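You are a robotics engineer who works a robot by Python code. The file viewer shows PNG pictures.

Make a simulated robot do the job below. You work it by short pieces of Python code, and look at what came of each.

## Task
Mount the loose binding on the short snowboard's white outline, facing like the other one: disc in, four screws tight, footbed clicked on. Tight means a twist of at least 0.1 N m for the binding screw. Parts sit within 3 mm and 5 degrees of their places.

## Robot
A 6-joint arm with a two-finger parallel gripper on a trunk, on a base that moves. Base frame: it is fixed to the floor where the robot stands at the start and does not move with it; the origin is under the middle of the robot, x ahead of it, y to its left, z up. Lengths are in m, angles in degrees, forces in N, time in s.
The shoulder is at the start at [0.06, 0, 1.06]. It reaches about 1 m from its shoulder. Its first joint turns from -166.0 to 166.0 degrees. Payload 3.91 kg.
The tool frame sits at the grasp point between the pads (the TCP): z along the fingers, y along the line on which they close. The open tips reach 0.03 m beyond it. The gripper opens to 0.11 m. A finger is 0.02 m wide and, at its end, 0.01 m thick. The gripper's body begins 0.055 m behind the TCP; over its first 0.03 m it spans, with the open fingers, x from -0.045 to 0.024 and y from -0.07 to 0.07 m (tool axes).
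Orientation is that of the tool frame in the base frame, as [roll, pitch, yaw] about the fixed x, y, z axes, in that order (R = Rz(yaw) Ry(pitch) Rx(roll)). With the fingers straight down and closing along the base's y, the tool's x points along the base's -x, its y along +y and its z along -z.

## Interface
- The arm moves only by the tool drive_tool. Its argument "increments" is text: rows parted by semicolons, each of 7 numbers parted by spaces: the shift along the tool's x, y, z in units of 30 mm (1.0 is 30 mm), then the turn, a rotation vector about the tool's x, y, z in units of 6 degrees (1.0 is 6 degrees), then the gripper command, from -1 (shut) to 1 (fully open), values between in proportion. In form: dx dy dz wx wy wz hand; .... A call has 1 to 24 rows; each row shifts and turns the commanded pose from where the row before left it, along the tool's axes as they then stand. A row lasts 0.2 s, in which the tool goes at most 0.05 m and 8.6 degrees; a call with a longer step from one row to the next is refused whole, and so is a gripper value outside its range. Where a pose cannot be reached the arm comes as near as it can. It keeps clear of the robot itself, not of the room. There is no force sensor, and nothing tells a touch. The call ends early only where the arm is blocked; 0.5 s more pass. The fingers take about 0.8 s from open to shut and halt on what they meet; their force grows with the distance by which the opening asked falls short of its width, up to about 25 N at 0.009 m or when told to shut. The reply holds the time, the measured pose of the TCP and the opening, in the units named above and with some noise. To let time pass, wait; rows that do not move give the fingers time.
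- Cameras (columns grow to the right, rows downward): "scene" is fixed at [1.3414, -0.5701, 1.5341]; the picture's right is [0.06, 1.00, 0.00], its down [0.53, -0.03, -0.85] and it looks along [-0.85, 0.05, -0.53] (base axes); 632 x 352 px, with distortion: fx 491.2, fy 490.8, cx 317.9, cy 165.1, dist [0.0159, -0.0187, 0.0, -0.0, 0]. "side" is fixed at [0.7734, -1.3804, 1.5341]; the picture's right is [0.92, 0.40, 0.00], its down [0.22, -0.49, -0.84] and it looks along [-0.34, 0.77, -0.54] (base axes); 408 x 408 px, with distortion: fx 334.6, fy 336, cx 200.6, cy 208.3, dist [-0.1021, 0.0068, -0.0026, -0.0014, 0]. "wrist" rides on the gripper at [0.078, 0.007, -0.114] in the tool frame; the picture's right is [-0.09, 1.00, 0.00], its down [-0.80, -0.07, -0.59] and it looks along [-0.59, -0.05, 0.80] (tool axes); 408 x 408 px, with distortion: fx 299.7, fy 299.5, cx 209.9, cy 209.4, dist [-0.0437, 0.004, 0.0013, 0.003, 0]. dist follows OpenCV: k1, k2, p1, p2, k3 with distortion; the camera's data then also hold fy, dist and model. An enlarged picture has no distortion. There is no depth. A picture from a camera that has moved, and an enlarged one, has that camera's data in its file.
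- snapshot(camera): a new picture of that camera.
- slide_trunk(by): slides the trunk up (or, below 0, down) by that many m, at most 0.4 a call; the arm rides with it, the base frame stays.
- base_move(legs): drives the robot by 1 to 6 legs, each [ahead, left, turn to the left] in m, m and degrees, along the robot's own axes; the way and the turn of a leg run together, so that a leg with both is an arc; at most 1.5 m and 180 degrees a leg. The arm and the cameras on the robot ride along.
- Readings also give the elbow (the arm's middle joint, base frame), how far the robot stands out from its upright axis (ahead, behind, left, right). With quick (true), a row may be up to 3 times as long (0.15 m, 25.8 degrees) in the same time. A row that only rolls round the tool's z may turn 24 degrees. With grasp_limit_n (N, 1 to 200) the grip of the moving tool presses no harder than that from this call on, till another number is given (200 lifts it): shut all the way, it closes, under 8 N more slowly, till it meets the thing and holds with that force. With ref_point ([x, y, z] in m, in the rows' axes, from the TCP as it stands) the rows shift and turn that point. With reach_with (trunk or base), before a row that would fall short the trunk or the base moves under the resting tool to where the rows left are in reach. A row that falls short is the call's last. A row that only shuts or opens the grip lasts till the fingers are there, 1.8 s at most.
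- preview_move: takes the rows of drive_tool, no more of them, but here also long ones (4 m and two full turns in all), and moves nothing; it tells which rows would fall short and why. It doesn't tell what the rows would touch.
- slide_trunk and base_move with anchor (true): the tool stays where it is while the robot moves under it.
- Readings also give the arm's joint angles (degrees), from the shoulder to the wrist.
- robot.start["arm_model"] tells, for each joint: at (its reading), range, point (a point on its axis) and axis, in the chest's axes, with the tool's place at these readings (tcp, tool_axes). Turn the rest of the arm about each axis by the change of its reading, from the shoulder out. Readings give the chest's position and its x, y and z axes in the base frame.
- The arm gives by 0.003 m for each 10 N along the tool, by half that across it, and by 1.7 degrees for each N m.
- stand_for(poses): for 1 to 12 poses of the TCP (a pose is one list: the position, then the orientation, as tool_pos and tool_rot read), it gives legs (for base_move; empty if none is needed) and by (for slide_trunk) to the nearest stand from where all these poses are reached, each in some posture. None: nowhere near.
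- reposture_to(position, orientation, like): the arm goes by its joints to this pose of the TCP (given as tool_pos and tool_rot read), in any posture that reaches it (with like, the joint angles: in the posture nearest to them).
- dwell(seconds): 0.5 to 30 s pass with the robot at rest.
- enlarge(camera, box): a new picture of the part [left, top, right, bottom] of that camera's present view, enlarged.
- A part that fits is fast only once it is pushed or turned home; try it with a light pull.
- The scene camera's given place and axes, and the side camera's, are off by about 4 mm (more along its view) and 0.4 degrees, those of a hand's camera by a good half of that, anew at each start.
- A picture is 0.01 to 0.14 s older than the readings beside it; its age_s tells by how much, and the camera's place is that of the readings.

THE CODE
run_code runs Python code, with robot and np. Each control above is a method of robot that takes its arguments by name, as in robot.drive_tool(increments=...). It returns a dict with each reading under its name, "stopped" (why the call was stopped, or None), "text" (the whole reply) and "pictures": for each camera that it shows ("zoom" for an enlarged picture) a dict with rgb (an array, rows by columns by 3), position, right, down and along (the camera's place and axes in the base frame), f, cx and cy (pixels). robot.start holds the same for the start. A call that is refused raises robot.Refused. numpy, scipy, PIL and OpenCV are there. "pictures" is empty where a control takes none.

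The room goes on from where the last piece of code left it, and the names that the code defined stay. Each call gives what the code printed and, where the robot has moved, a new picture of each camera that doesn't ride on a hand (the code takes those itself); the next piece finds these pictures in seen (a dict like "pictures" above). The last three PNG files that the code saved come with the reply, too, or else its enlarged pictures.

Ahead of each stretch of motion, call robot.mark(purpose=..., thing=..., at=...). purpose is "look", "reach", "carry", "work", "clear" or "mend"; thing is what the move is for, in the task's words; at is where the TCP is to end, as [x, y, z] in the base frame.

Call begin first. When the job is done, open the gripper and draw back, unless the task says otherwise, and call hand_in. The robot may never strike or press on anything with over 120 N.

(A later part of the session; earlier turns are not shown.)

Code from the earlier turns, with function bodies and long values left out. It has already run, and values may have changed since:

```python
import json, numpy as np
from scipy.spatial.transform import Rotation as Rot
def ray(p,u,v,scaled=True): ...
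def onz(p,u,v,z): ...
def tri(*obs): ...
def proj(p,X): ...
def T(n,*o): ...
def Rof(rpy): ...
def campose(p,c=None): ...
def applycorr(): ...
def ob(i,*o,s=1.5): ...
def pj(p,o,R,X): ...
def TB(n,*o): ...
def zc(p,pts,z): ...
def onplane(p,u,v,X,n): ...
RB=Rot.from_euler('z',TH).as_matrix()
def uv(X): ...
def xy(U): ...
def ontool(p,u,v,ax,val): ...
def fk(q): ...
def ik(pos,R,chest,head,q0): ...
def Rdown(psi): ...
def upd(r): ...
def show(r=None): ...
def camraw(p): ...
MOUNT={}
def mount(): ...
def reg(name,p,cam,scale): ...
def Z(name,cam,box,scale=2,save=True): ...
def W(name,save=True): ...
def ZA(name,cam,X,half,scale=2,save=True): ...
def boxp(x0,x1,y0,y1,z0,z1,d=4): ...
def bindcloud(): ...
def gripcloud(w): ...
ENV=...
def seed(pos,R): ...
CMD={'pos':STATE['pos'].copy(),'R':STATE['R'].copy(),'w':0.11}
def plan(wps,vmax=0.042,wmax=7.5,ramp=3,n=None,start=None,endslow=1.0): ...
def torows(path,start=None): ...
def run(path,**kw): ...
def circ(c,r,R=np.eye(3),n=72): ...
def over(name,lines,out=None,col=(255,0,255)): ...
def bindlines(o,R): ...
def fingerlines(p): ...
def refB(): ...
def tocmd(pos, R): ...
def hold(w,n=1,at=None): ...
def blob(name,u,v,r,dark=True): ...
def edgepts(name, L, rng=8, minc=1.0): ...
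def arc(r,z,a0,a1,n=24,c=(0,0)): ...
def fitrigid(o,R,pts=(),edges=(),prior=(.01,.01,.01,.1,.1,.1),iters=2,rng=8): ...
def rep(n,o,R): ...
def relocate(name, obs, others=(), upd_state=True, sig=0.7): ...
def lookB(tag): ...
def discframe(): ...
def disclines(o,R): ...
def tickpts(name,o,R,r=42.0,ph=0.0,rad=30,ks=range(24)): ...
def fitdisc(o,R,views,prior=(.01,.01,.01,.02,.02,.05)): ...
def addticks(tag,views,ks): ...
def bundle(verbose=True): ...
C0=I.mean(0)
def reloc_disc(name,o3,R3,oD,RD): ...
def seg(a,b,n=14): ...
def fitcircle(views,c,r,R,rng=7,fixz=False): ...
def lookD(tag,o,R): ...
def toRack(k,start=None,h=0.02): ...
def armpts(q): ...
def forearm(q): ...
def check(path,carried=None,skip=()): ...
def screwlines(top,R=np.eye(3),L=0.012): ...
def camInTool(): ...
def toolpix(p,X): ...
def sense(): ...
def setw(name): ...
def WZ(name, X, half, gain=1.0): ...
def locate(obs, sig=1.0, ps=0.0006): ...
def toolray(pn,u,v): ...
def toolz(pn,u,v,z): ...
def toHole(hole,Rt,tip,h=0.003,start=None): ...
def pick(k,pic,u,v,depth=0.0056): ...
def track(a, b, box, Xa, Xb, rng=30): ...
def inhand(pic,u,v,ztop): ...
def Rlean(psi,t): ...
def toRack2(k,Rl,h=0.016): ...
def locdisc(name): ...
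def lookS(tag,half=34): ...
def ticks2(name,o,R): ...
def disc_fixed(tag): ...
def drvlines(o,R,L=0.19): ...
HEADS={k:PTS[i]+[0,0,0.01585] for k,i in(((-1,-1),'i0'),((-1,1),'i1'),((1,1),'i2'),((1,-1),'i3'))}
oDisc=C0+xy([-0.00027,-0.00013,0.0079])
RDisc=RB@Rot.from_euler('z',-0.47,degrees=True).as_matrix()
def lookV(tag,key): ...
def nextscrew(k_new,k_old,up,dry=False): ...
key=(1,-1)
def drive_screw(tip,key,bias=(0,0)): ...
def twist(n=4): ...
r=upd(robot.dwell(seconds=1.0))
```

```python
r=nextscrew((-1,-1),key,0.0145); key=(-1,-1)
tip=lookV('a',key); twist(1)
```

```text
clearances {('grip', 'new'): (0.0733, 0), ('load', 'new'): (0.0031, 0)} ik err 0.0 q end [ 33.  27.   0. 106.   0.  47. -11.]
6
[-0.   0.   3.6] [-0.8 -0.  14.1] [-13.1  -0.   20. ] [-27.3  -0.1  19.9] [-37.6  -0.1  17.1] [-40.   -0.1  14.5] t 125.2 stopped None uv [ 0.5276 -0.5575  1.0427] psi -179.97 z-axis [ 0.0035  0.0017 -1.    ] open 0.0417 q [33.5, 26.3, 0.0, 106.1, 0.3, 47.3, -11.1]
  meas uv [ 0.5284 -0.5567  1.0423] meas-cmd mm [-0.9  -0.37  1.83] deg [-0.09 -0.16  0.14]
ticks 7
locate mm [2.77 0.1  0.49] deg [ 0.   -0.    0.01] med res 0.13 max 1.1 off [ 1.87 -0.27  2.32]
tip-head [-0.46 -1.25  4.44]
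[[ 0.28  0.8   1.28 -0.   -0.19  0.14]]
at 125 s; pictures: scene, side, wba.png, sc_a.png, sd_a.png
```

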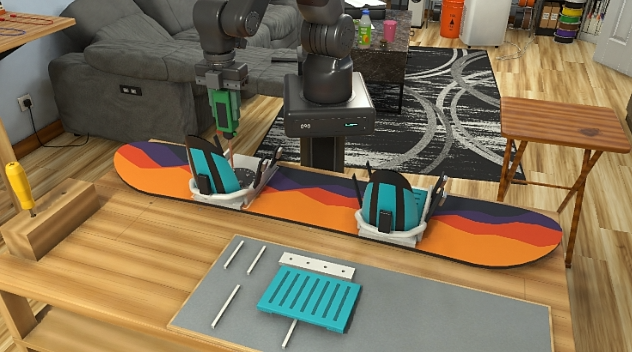

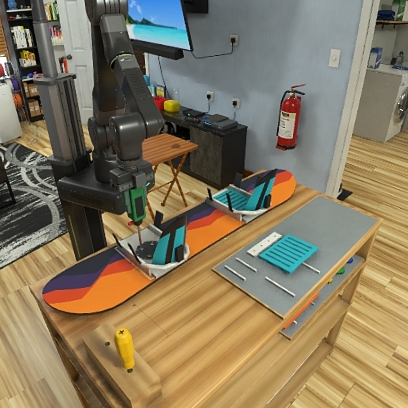

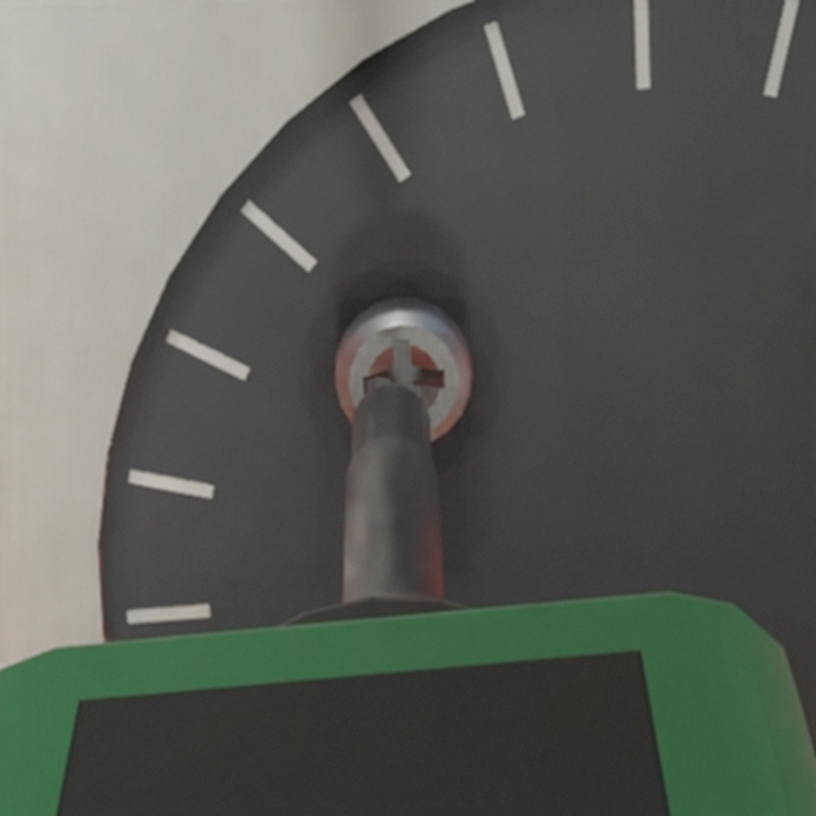

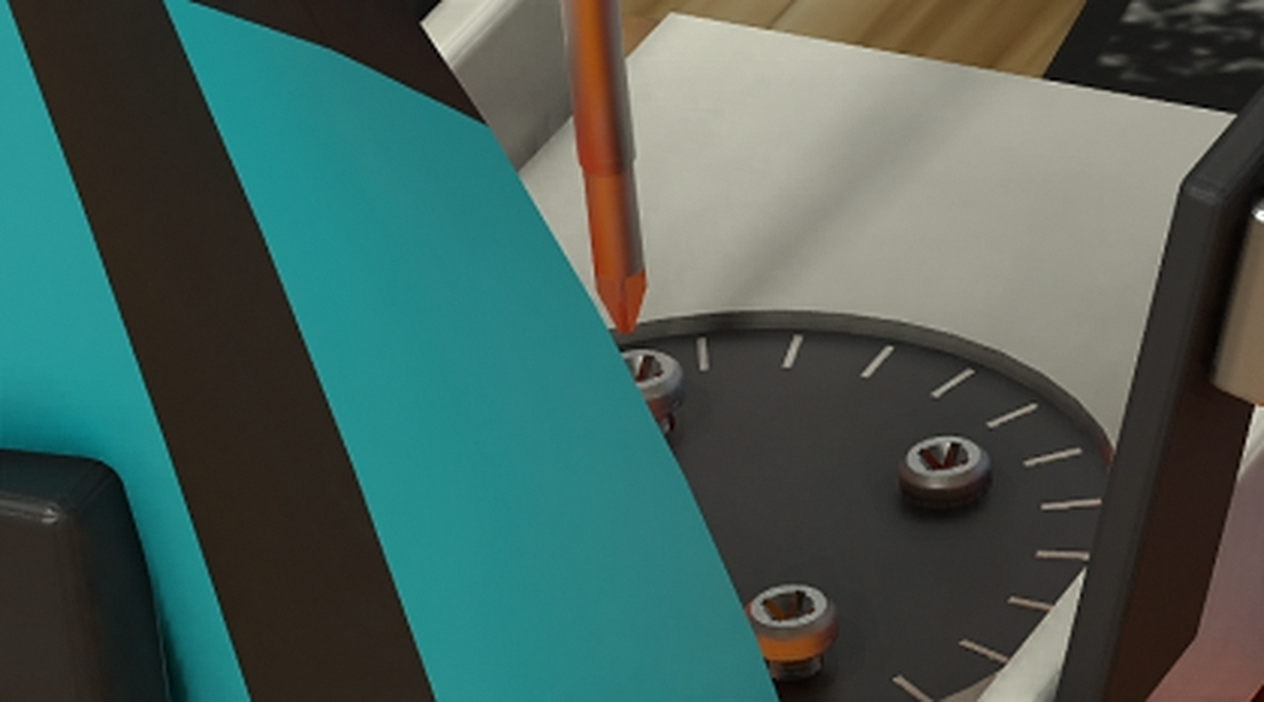

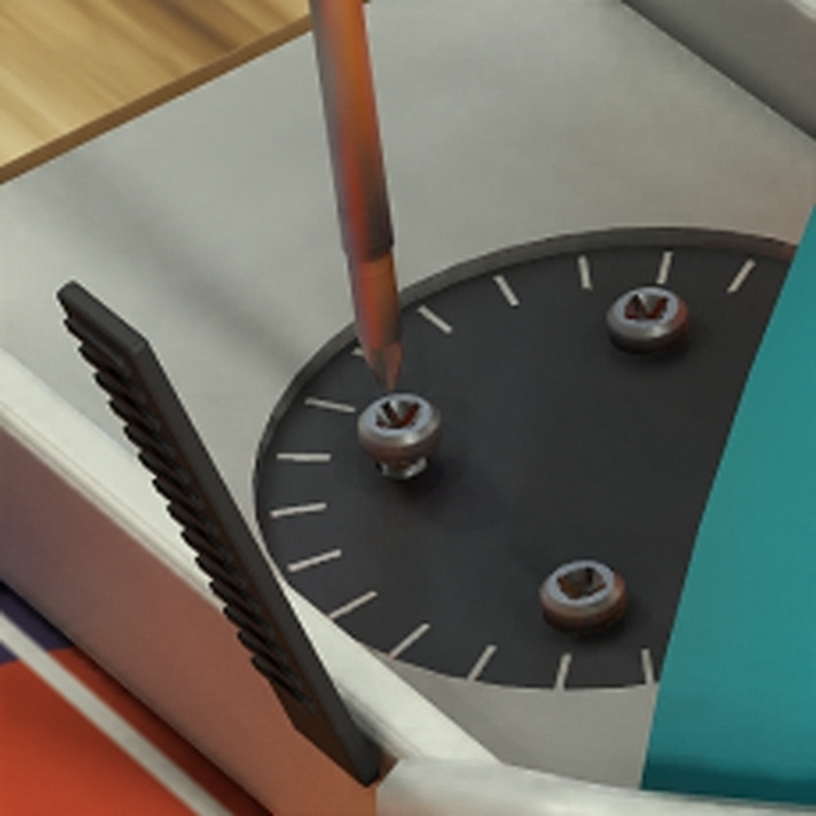

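```python
def drive_screw(tip,key,bias=(0,0),zend=-0.0120):
    e=uv(tip-HEADS[key]); lat=RB@np.array([-e[0]+bias[0],-e[1]+bias[1],0]); p0=CMD['pos'].copy(); R=CMD['R']
    zs=np.r_[e[2]-0.0008,e[2]*0.35,0.0,-0.0015,-0.003,-0.0045,-0.006,-0.0072,np.linspace(-0.0078,zend,14),[zend]*2]
    fr=np.r_[0.55,1,np.ones(22)]
    path=[(p0+f_*lat+[0,0,z_-e[2]],R.copy(),0.0) for f_,z_ in zip(fr,zs)]
    robot.mark(purpose='work',thing='binding screw',at=[float(x) for x in path[-1][0]])
    run(path); r=upd(robot.dwell(seconds=2.5)); sense(); show(r); twist(1); return r
r=drive_screw(tip,key,bias=(0.0003,-0.0002))
tip=lookV('a',key)
```

```text
t 130.1 stopped None uv [ 0.5298 -0.5548  1.0315] psi -179.07 z-axis [ 0.0052  0.0001 -1.    ] open 0.0417 q [33.1, 27.8, 0.0, 106.7, 0.0, 45.3, -11.3]
  meas uv [ 0.5297 -0.5552  1.0308] meas-cmd mm [-0.34  0.08  6.73] deg [-0.31 -0.18  1.19]
t 132.8 stopped None uv [ 0.5299 -0.5548  1.0315] psi -178.77 z-axis [ 0.0035 -0.0017 -1.    ] open 0.0417 q [33.1, 27.8, 0.0, 106.7, 0.0, 45.3, -11.6]
[[-0.39 -0.48  5.69 -0.33 -0.14  1.31]]
ticks 15
locate mm [2.46 0.48 0.12] deg [ 0.01 -0.01  0.04] med res 0.21 max 0.6 off [2.19 0.57 6.86]
tip-head [ 0.58 -0.16 -7.46]
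at 133 s; pictures: scene, side, wba.png, sc_a.png, sd_a.png
```

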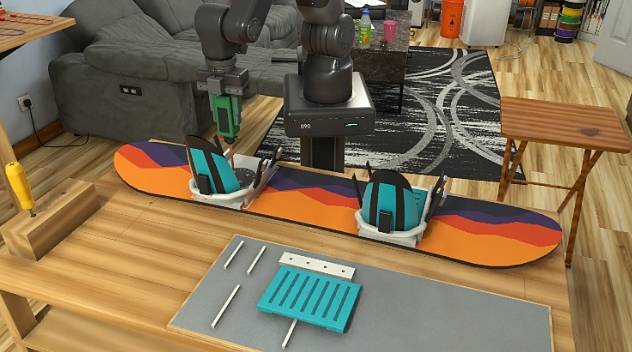

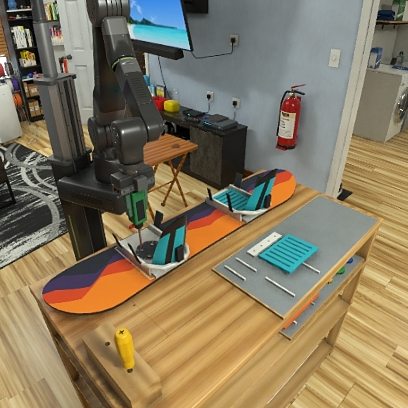

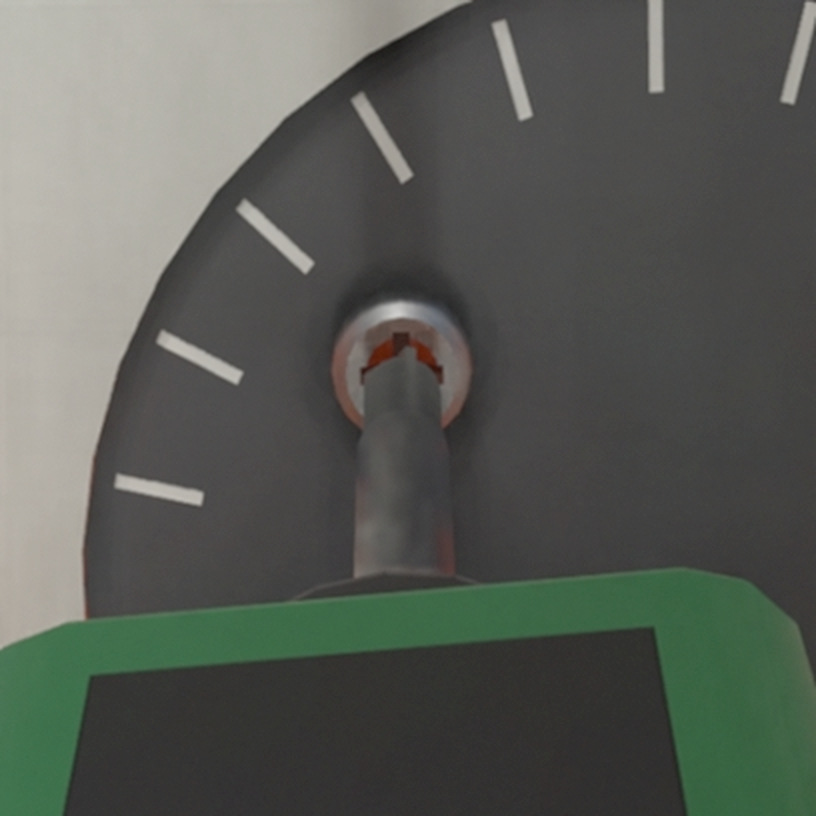

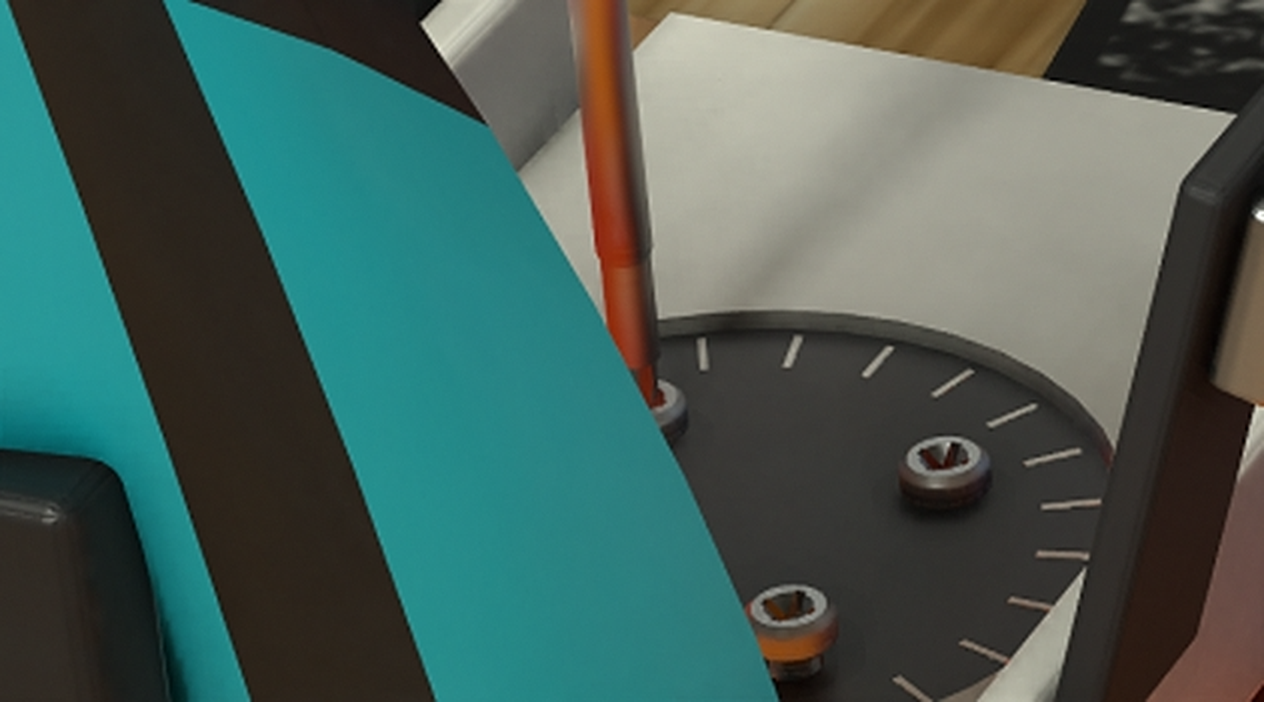

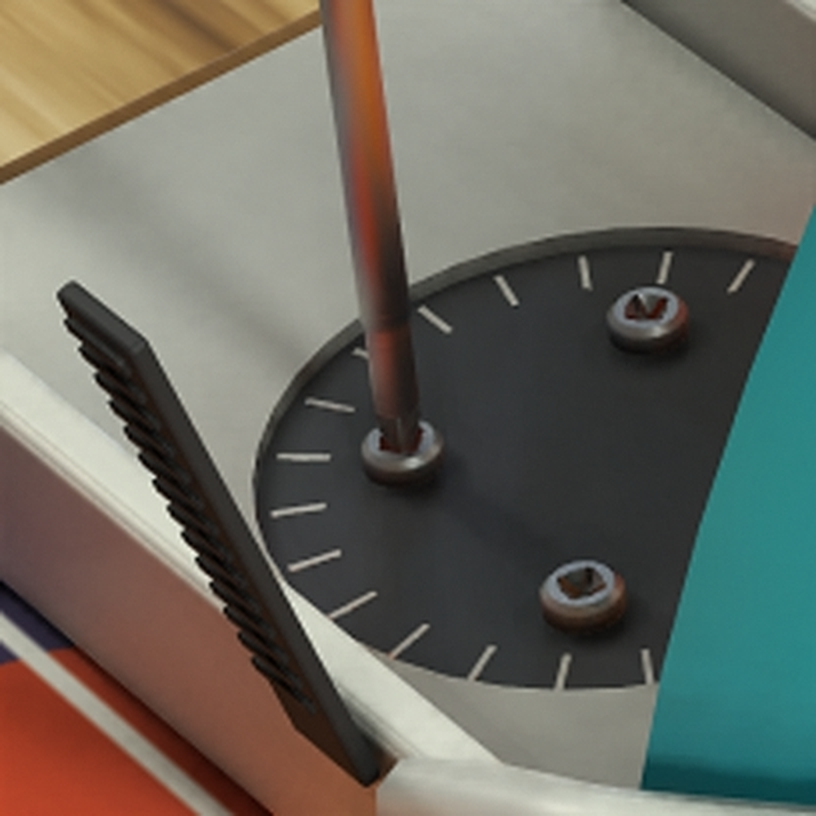

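```python
r=nextscrew((1,1),key,0.016); key=(1,1)
tip=lookV('a',key); twist(1)
```

```text
clearances {('load', 'new'): (0.0014, 0)} ik err 0.0 q end [ 27.  29.   0. 101.   0.  49.  -4.]
7
[-0.   0.   3.7] [ 0.4  0.4 14.7] [ 9.5  9.6 20.9] [19.9 20.  22. ] [30.3 30.5 20.9] [37.8 38.1 18.3] [39.9 40.2 16. ] t 134.6 stopped None uv [ 0.5722 -0.516   1.0433] psi 179.93 z-axis [ 0.0035  0.0035 -1.    ] open 0.0417 q [26.7, 29.1, 0.0, 101.3, 0.3, 49.3, -4.2]
  meas uv [ 0.5724 -0.5153  1.0434] meas-cmd mm [ 2.41 -0.23  3.32] deg [-0.06 -0.13  0.07]
ticks 4
locate mm [0.04 0.18 0.33] deg [-0.  0. -0.] med res 5.48 max 15.8 off [ 2.46 -0.05  3.65]
tip-head [0.8  0.1  5.33]
[[ 2.64  0.82  3.51 -0.04 -0.14  0.11]]
at 135 s; pictures: scene, side, wba.png, sc_a.png, sd_a.png
```

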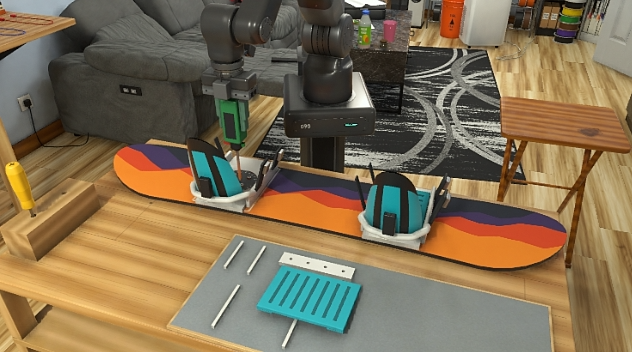

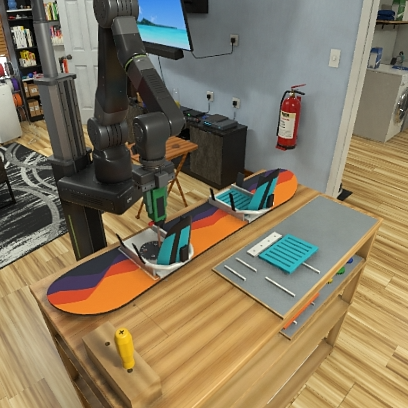

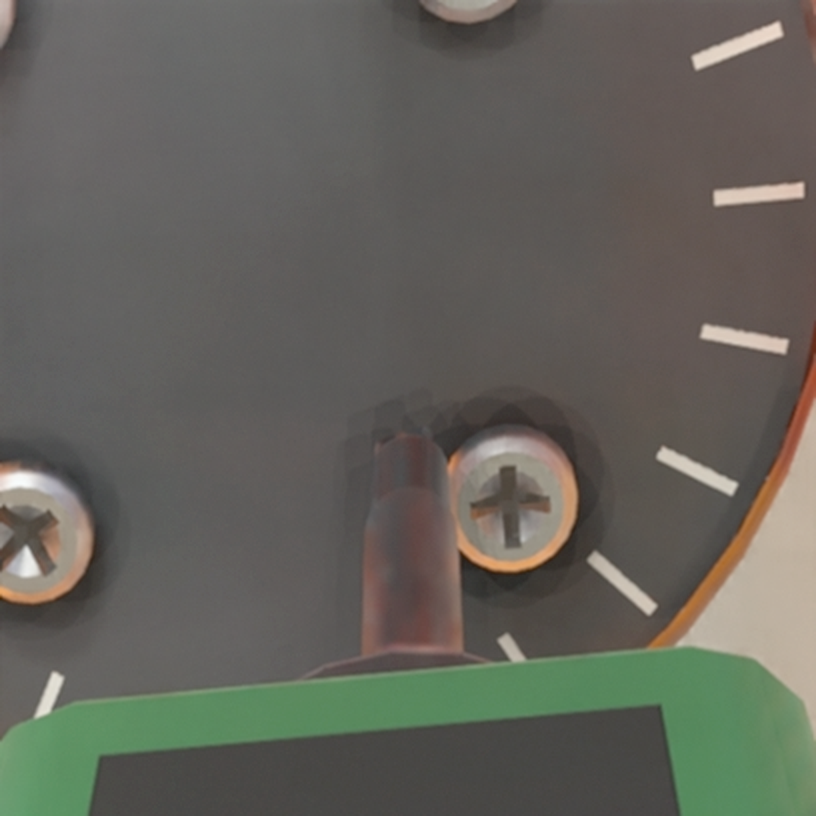

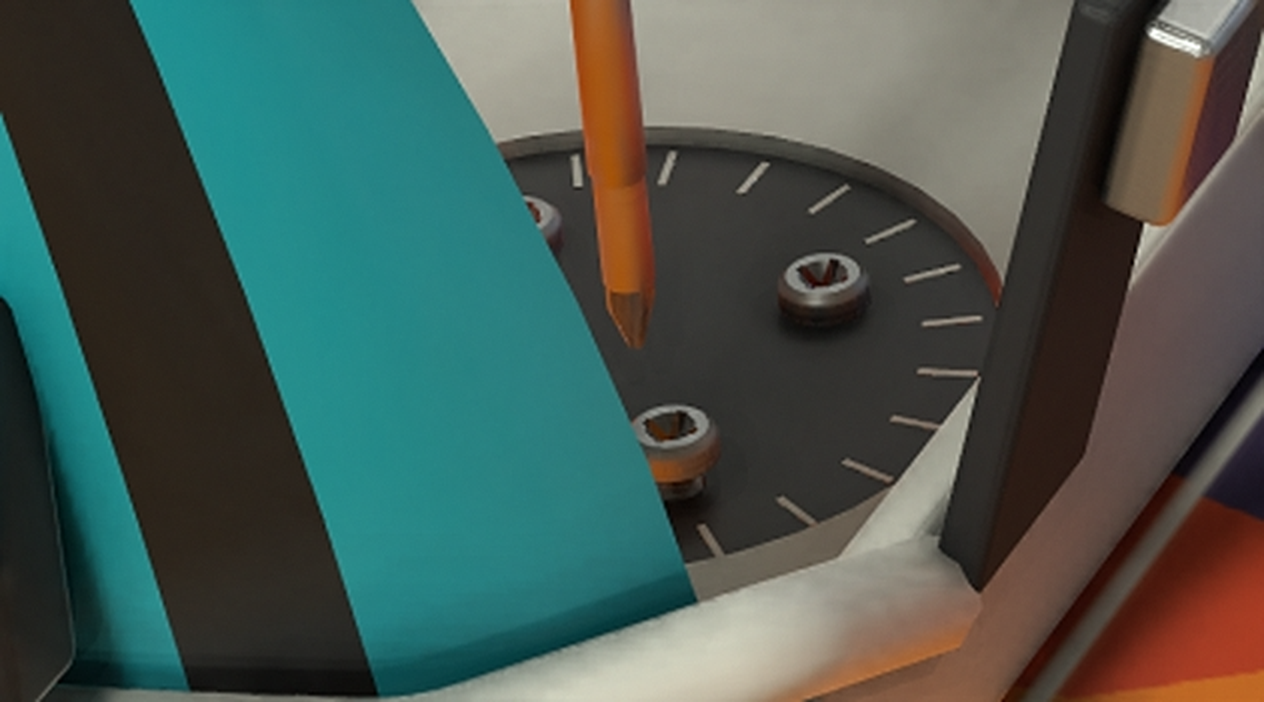

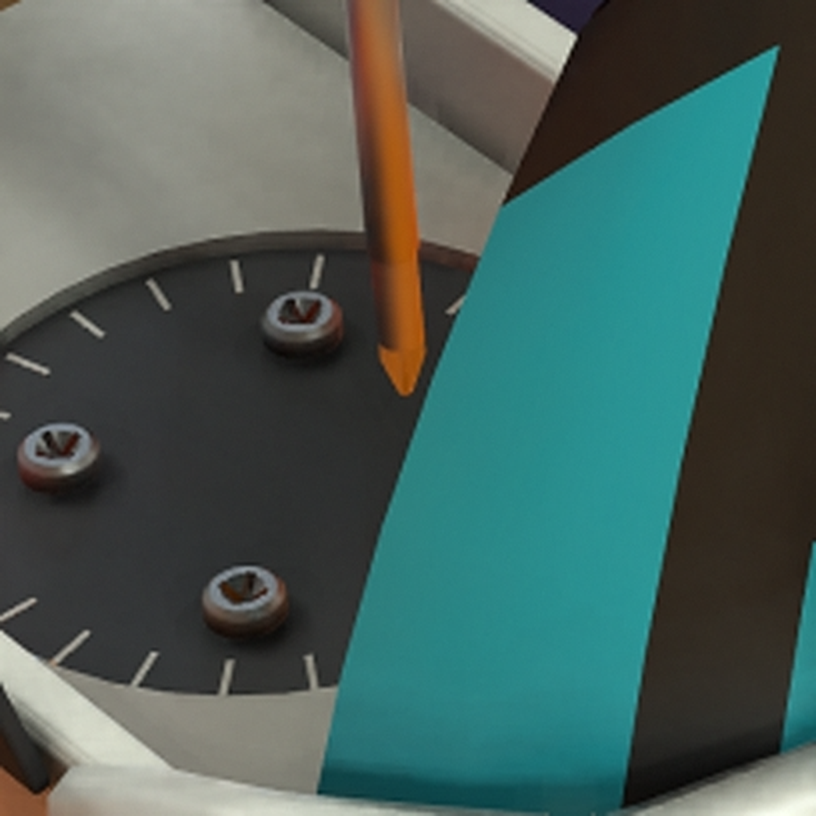

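```python
print('old',uv(oDisc),np.degrees(Rot.from_matrix(RB.T@RDisc).as_rotvec()))
OLD=dict(oDisc=oDisc.copy(),RDisc=RDisc.copy(),HEADS={k:v.copy() for k,v in HEADS.items()},C0=C0.copy())
for k_,o_ in {(-1,1):(('sc_a',821,272),('sd_a',300,312)),}.items():
    X,e=tri(*o_); print(k_,uv(X-HEADS[k_])*1000,e)
ZA('s1','side',oDisc,30); ZA('s2','scene',oDisc,60); WZ('w1',oDisc,100,gain=1.3);
```

```text
old [ 0.551  -0.5352  0.8564] [ 0.    0.   -0.47]
(-1, 1) [ 7.0807  7.8846 -4.3027] [0.0, 0.0]
at 135 s; pictures: s1.png, s2.png, w1.png
```

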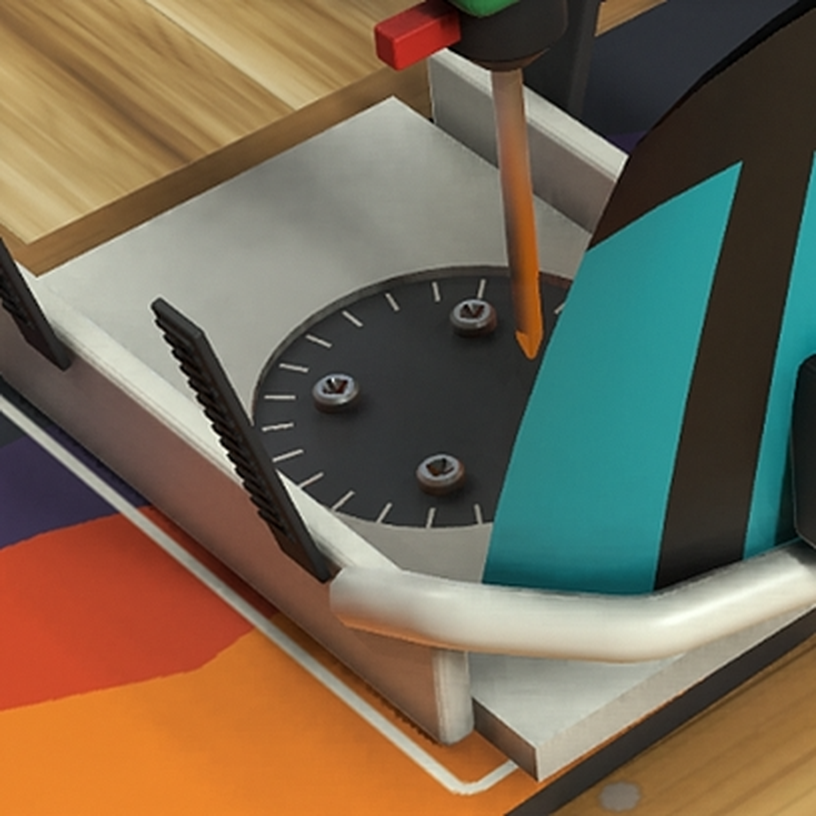

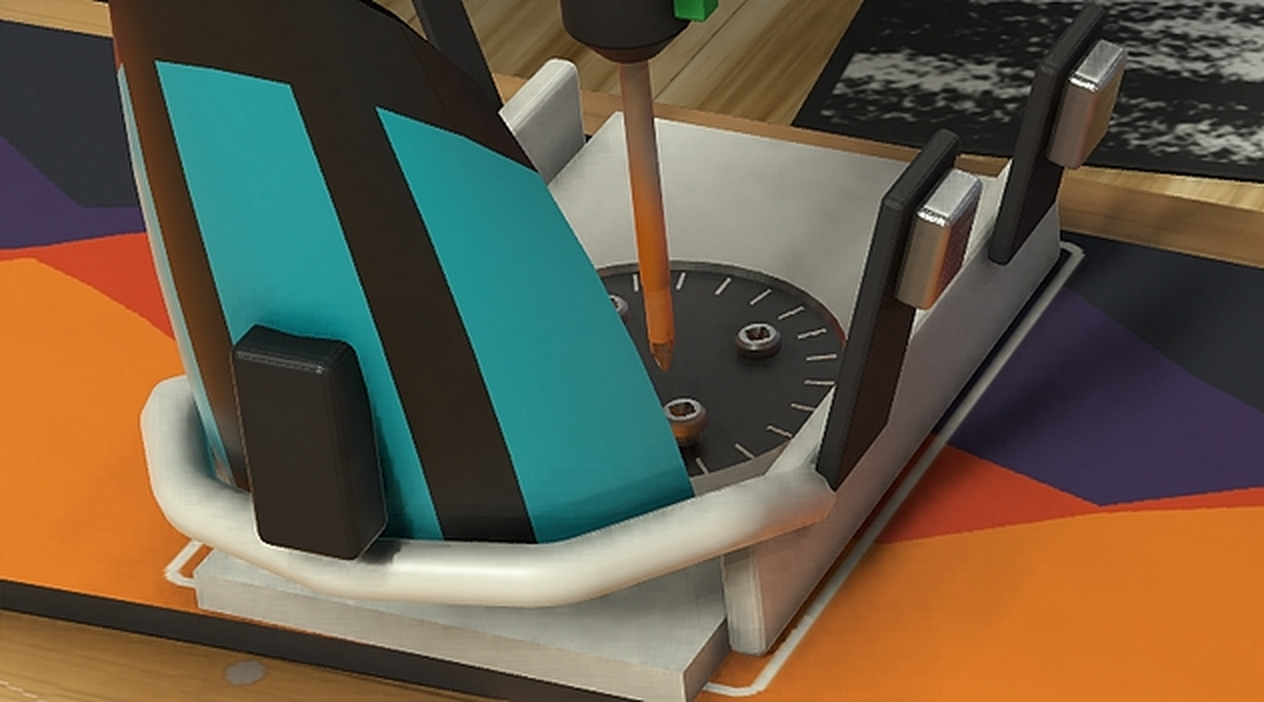

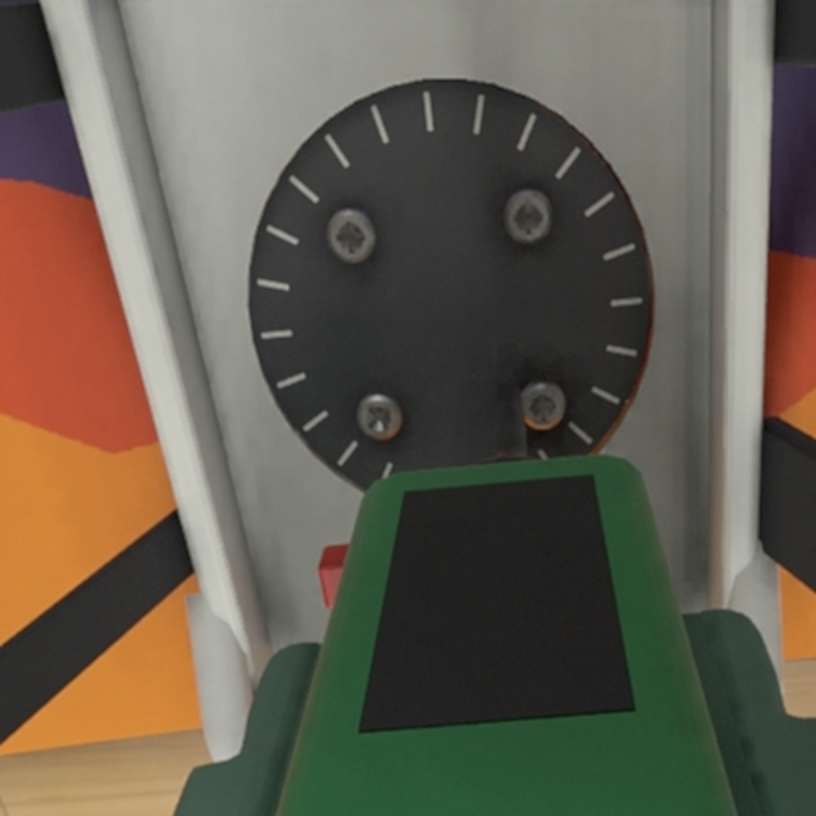

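```python
oDisc=OLD['oDisc']+xy([0.0071,0.0079,0]); RDisc=OLD['RDisc'].copy()
ZA('sc_b','scene',oDisc,34); ZA('sd_b','side',oDisc,22)
oDisc,RDisc=disc_fixed('b'); oDisc,RDisc=disc_fixed('b')
dRb=RDisc@OLD['RDisc'].T; print('board turn',np.degrees(Rot.from_matrix(dRb).as_rotvec()))
mv=lambda X:(np.asarray(X)-OLD['oDisc'])@dRb.T+oDisc
HEADS={k_:mv(v_) for k_,v_ in OLD['HEADS'].items()}
tip=lookV('a',key)
for nm in ['sc_a','sd_a','wba']: print(nm,proj(nm,HEADS[key]),proj(nm,tip))
```

```text
19 0.47
disc off mm [7.33 8.03 7.9 ] rot deg [ 0.    0.   -0.13]
18 0.46
disc off mm [7.33 8.02 7.9 ] rot deg [ 0.    0.   -0.14]
board turn [0.     0.     0.3287]
ticks 19
locate mm [ 0.62  0.6  -0.6 ] deg [ 0.01 -0.01  0.  ] med res 0.17 max 1.2 off [3.07 0.55 3.05]
tip-head [-6.05 -7.53  4.72]
sc_a [626.7431 371.39  ] [588.4654 299.1238]
sd_a [415.7802 425.3152] [339.32   401.2712]
wba [404.0053 421.9909] [304.7107 369.636 ]
at 135 s; pictures: wba.png, sc_a.png, sd_a.png
```

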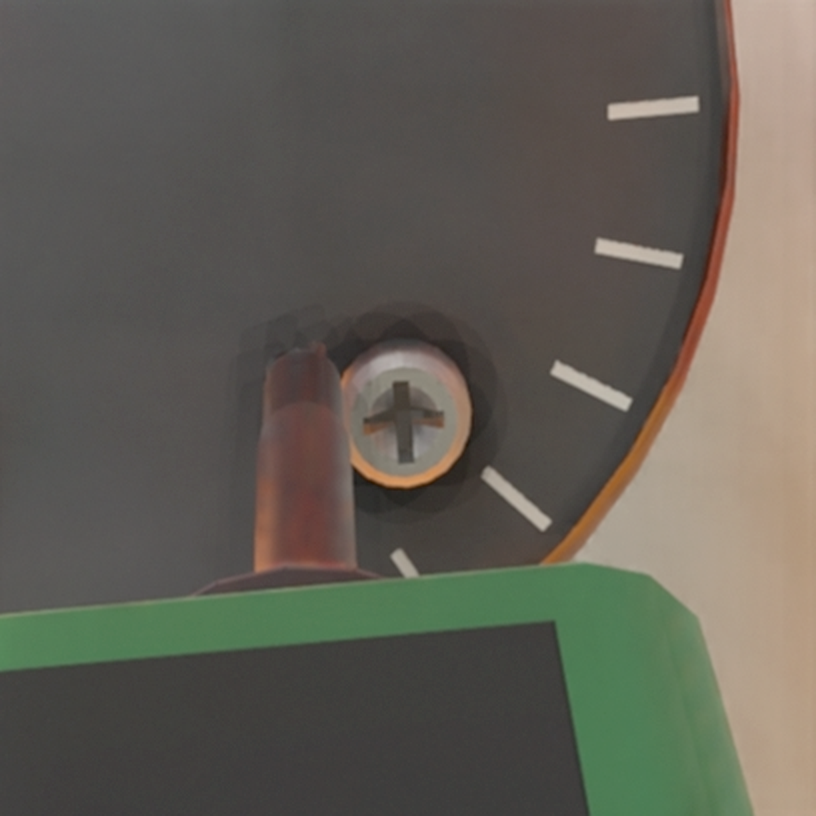

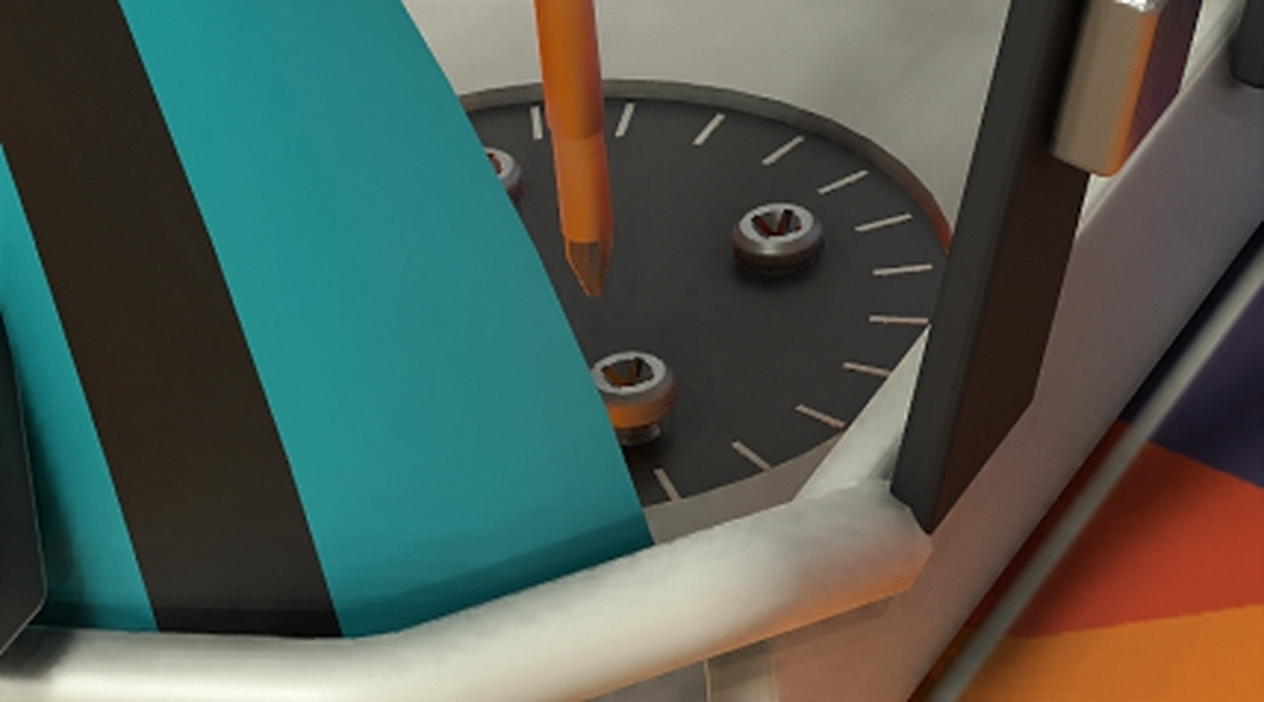

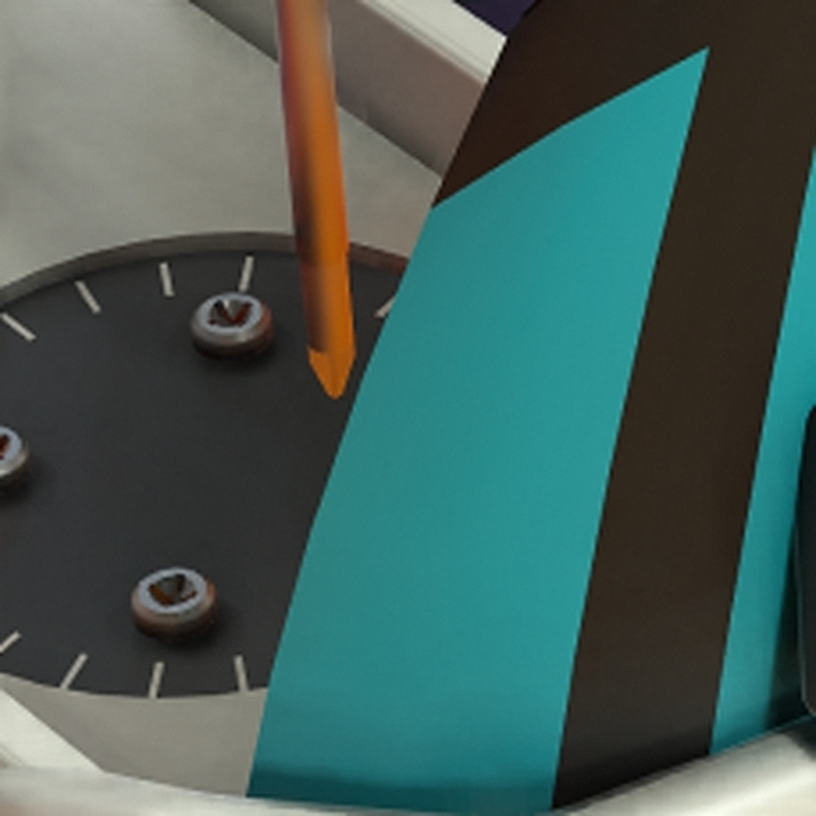

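```python
C0=mv(OLD['C0']); ENV['new']=mv(ENV['new']); ENV['mounted']=mv(ENV['mounted'])
e=uv(tip-HEADS[key]); tgt=CMD['pos']+RB@np.array([-e[0]+0.0002,-e[1]-0.0002,-0.0022])
robot.mark(purpose='reach',thing='binding screw',at=[float(x) for x in tgt])
r=run(plan([(tgt,None,None)],n=3,ramp=1))
tip=lookV('a',key)
```

```text
t 135.6 stopped None uv [ 0.5778 -0.5071  1.0404] psi 179.93 z-axis [ 0.0035  0.0035 -1.    ] open 0.0417 q [25.5, 29.7, 0.0, 101.0, 0.2, 49.0, -3.0]
  meas uv [ 0.5772 -0.5075  1.04  ] meas-cmd mm [1.01 0.28 2.04] deg [-0.07 -0.12  0.05]
ticks 20
locate mm [0.86 0.8  0.16] deg [ 0.01 -0.02 -0.  ] med res 0.16 max 1.1 off [1.88 1.09 2.2 ]
tip-head [-1.    0.29  1.68]
at 136 s; pictures: scene, side, wba.png, sc_a.png, sd_a.png
```

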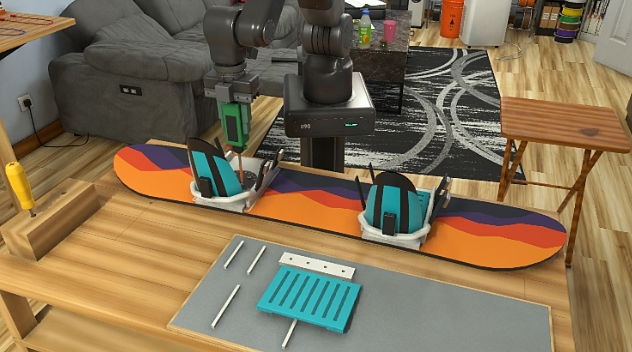

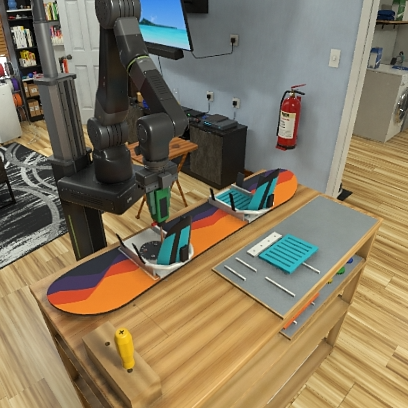

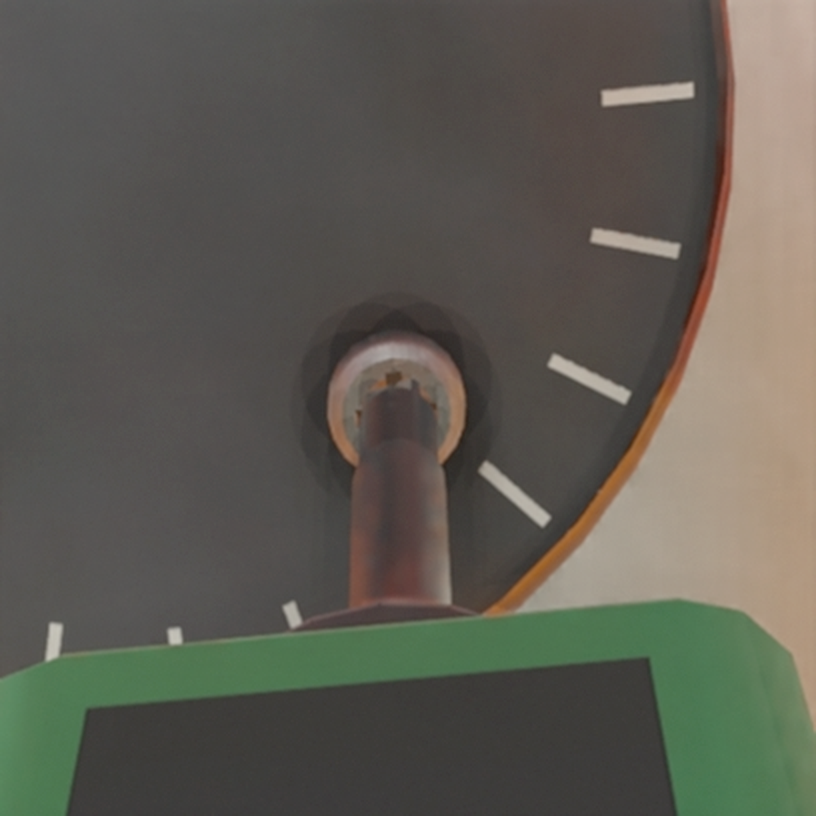

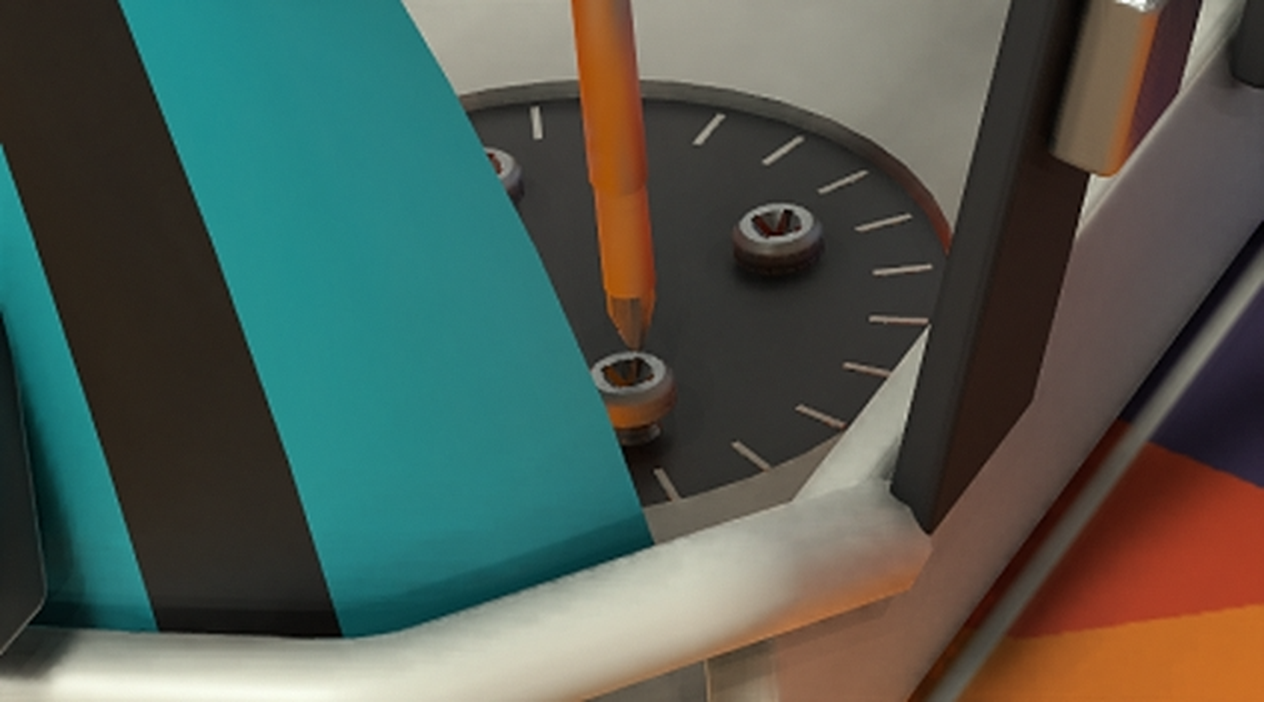

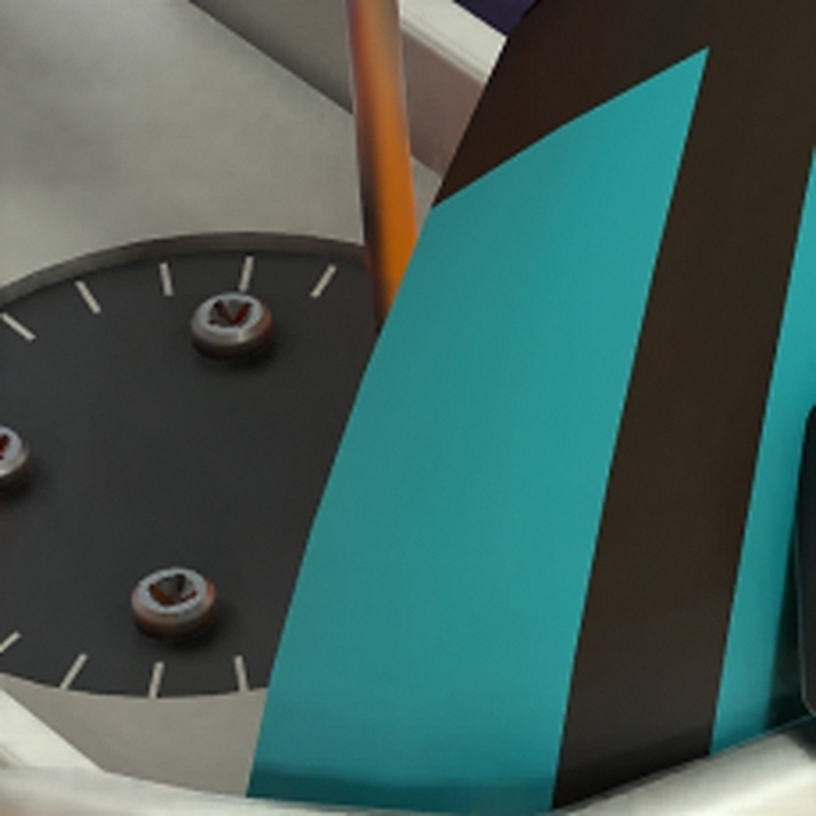

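```python
def drive_screw(tip,key,bias=(0,0),zend=-0.0120):
    e=uv(tip-HEADS[key]); lat=RB@np.array([-e[0]+bias[0],-e[1]+bias[1],0]); p0=CMD['pos'].copy(); R=CMD['R']
    zs=np.r_[e[2]-0.0008,0.0,-0.0015,-0.003,-0.0045,-0.006,-0.0072,np.linspace(-0.0078,zend,14),[zend]*3]
    fr=np.r_[0.8,1,np.ones(22)]
    path=[(p0+f_*lat+[0,0,z_-e[2]],R.copy(),0.0) for f_,z_ in zip(fr,zs)]
    robot.mark(purpose='work',thing='binding screw',at=[float(x) for x in path[-1][0]])
    run(path); r=upd(robot.dwell(seconds=1.2)); sense(); show(r); twist(1); return r
r=drive_screw(tip,key,bias=(0.0003,-0.0002))
tip=lookV('a',key)
```

```text
t 140.5 stopped None uv [ 0.5791 -0.5071  1.0307] psi -179.27 z-axis [ 0.0122  0.0002 -0.9999] open 0.0417 q [25.4, 30.9, 0.0, 101.4, 0.0, 47.2, -3.5]
  meas uv [ 0.5788 -0.5071  1.0304] meas-cmd mm [1.24 1.17 6.21] deg [-0.27 -0.54  1.14]
t 141.9 stopped None uv [ 0.5792 -0.5072  1.0307] psi -178.57 z-axis [ 0.0105  0.0003 -0.9999] open 0.0417 q [25.4, 30.9, 0.0, 101.4, 0.1, 47.2, -4.1]
[[ 0.63  1.11  5.83 -0.22 -0.45  1.45]]
ticks 20
locate mm [0.57 0.54 0.42] deg [ 0.01 -0.02 -0.13] med res 0.1 max 0.6 off [1.82 1.62 6.63]
tip-head [ 1.35 -0.19 -7.57]
at 142 s; pictures: scene, side, wba.png, sc_a.png, sd_a.png
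```

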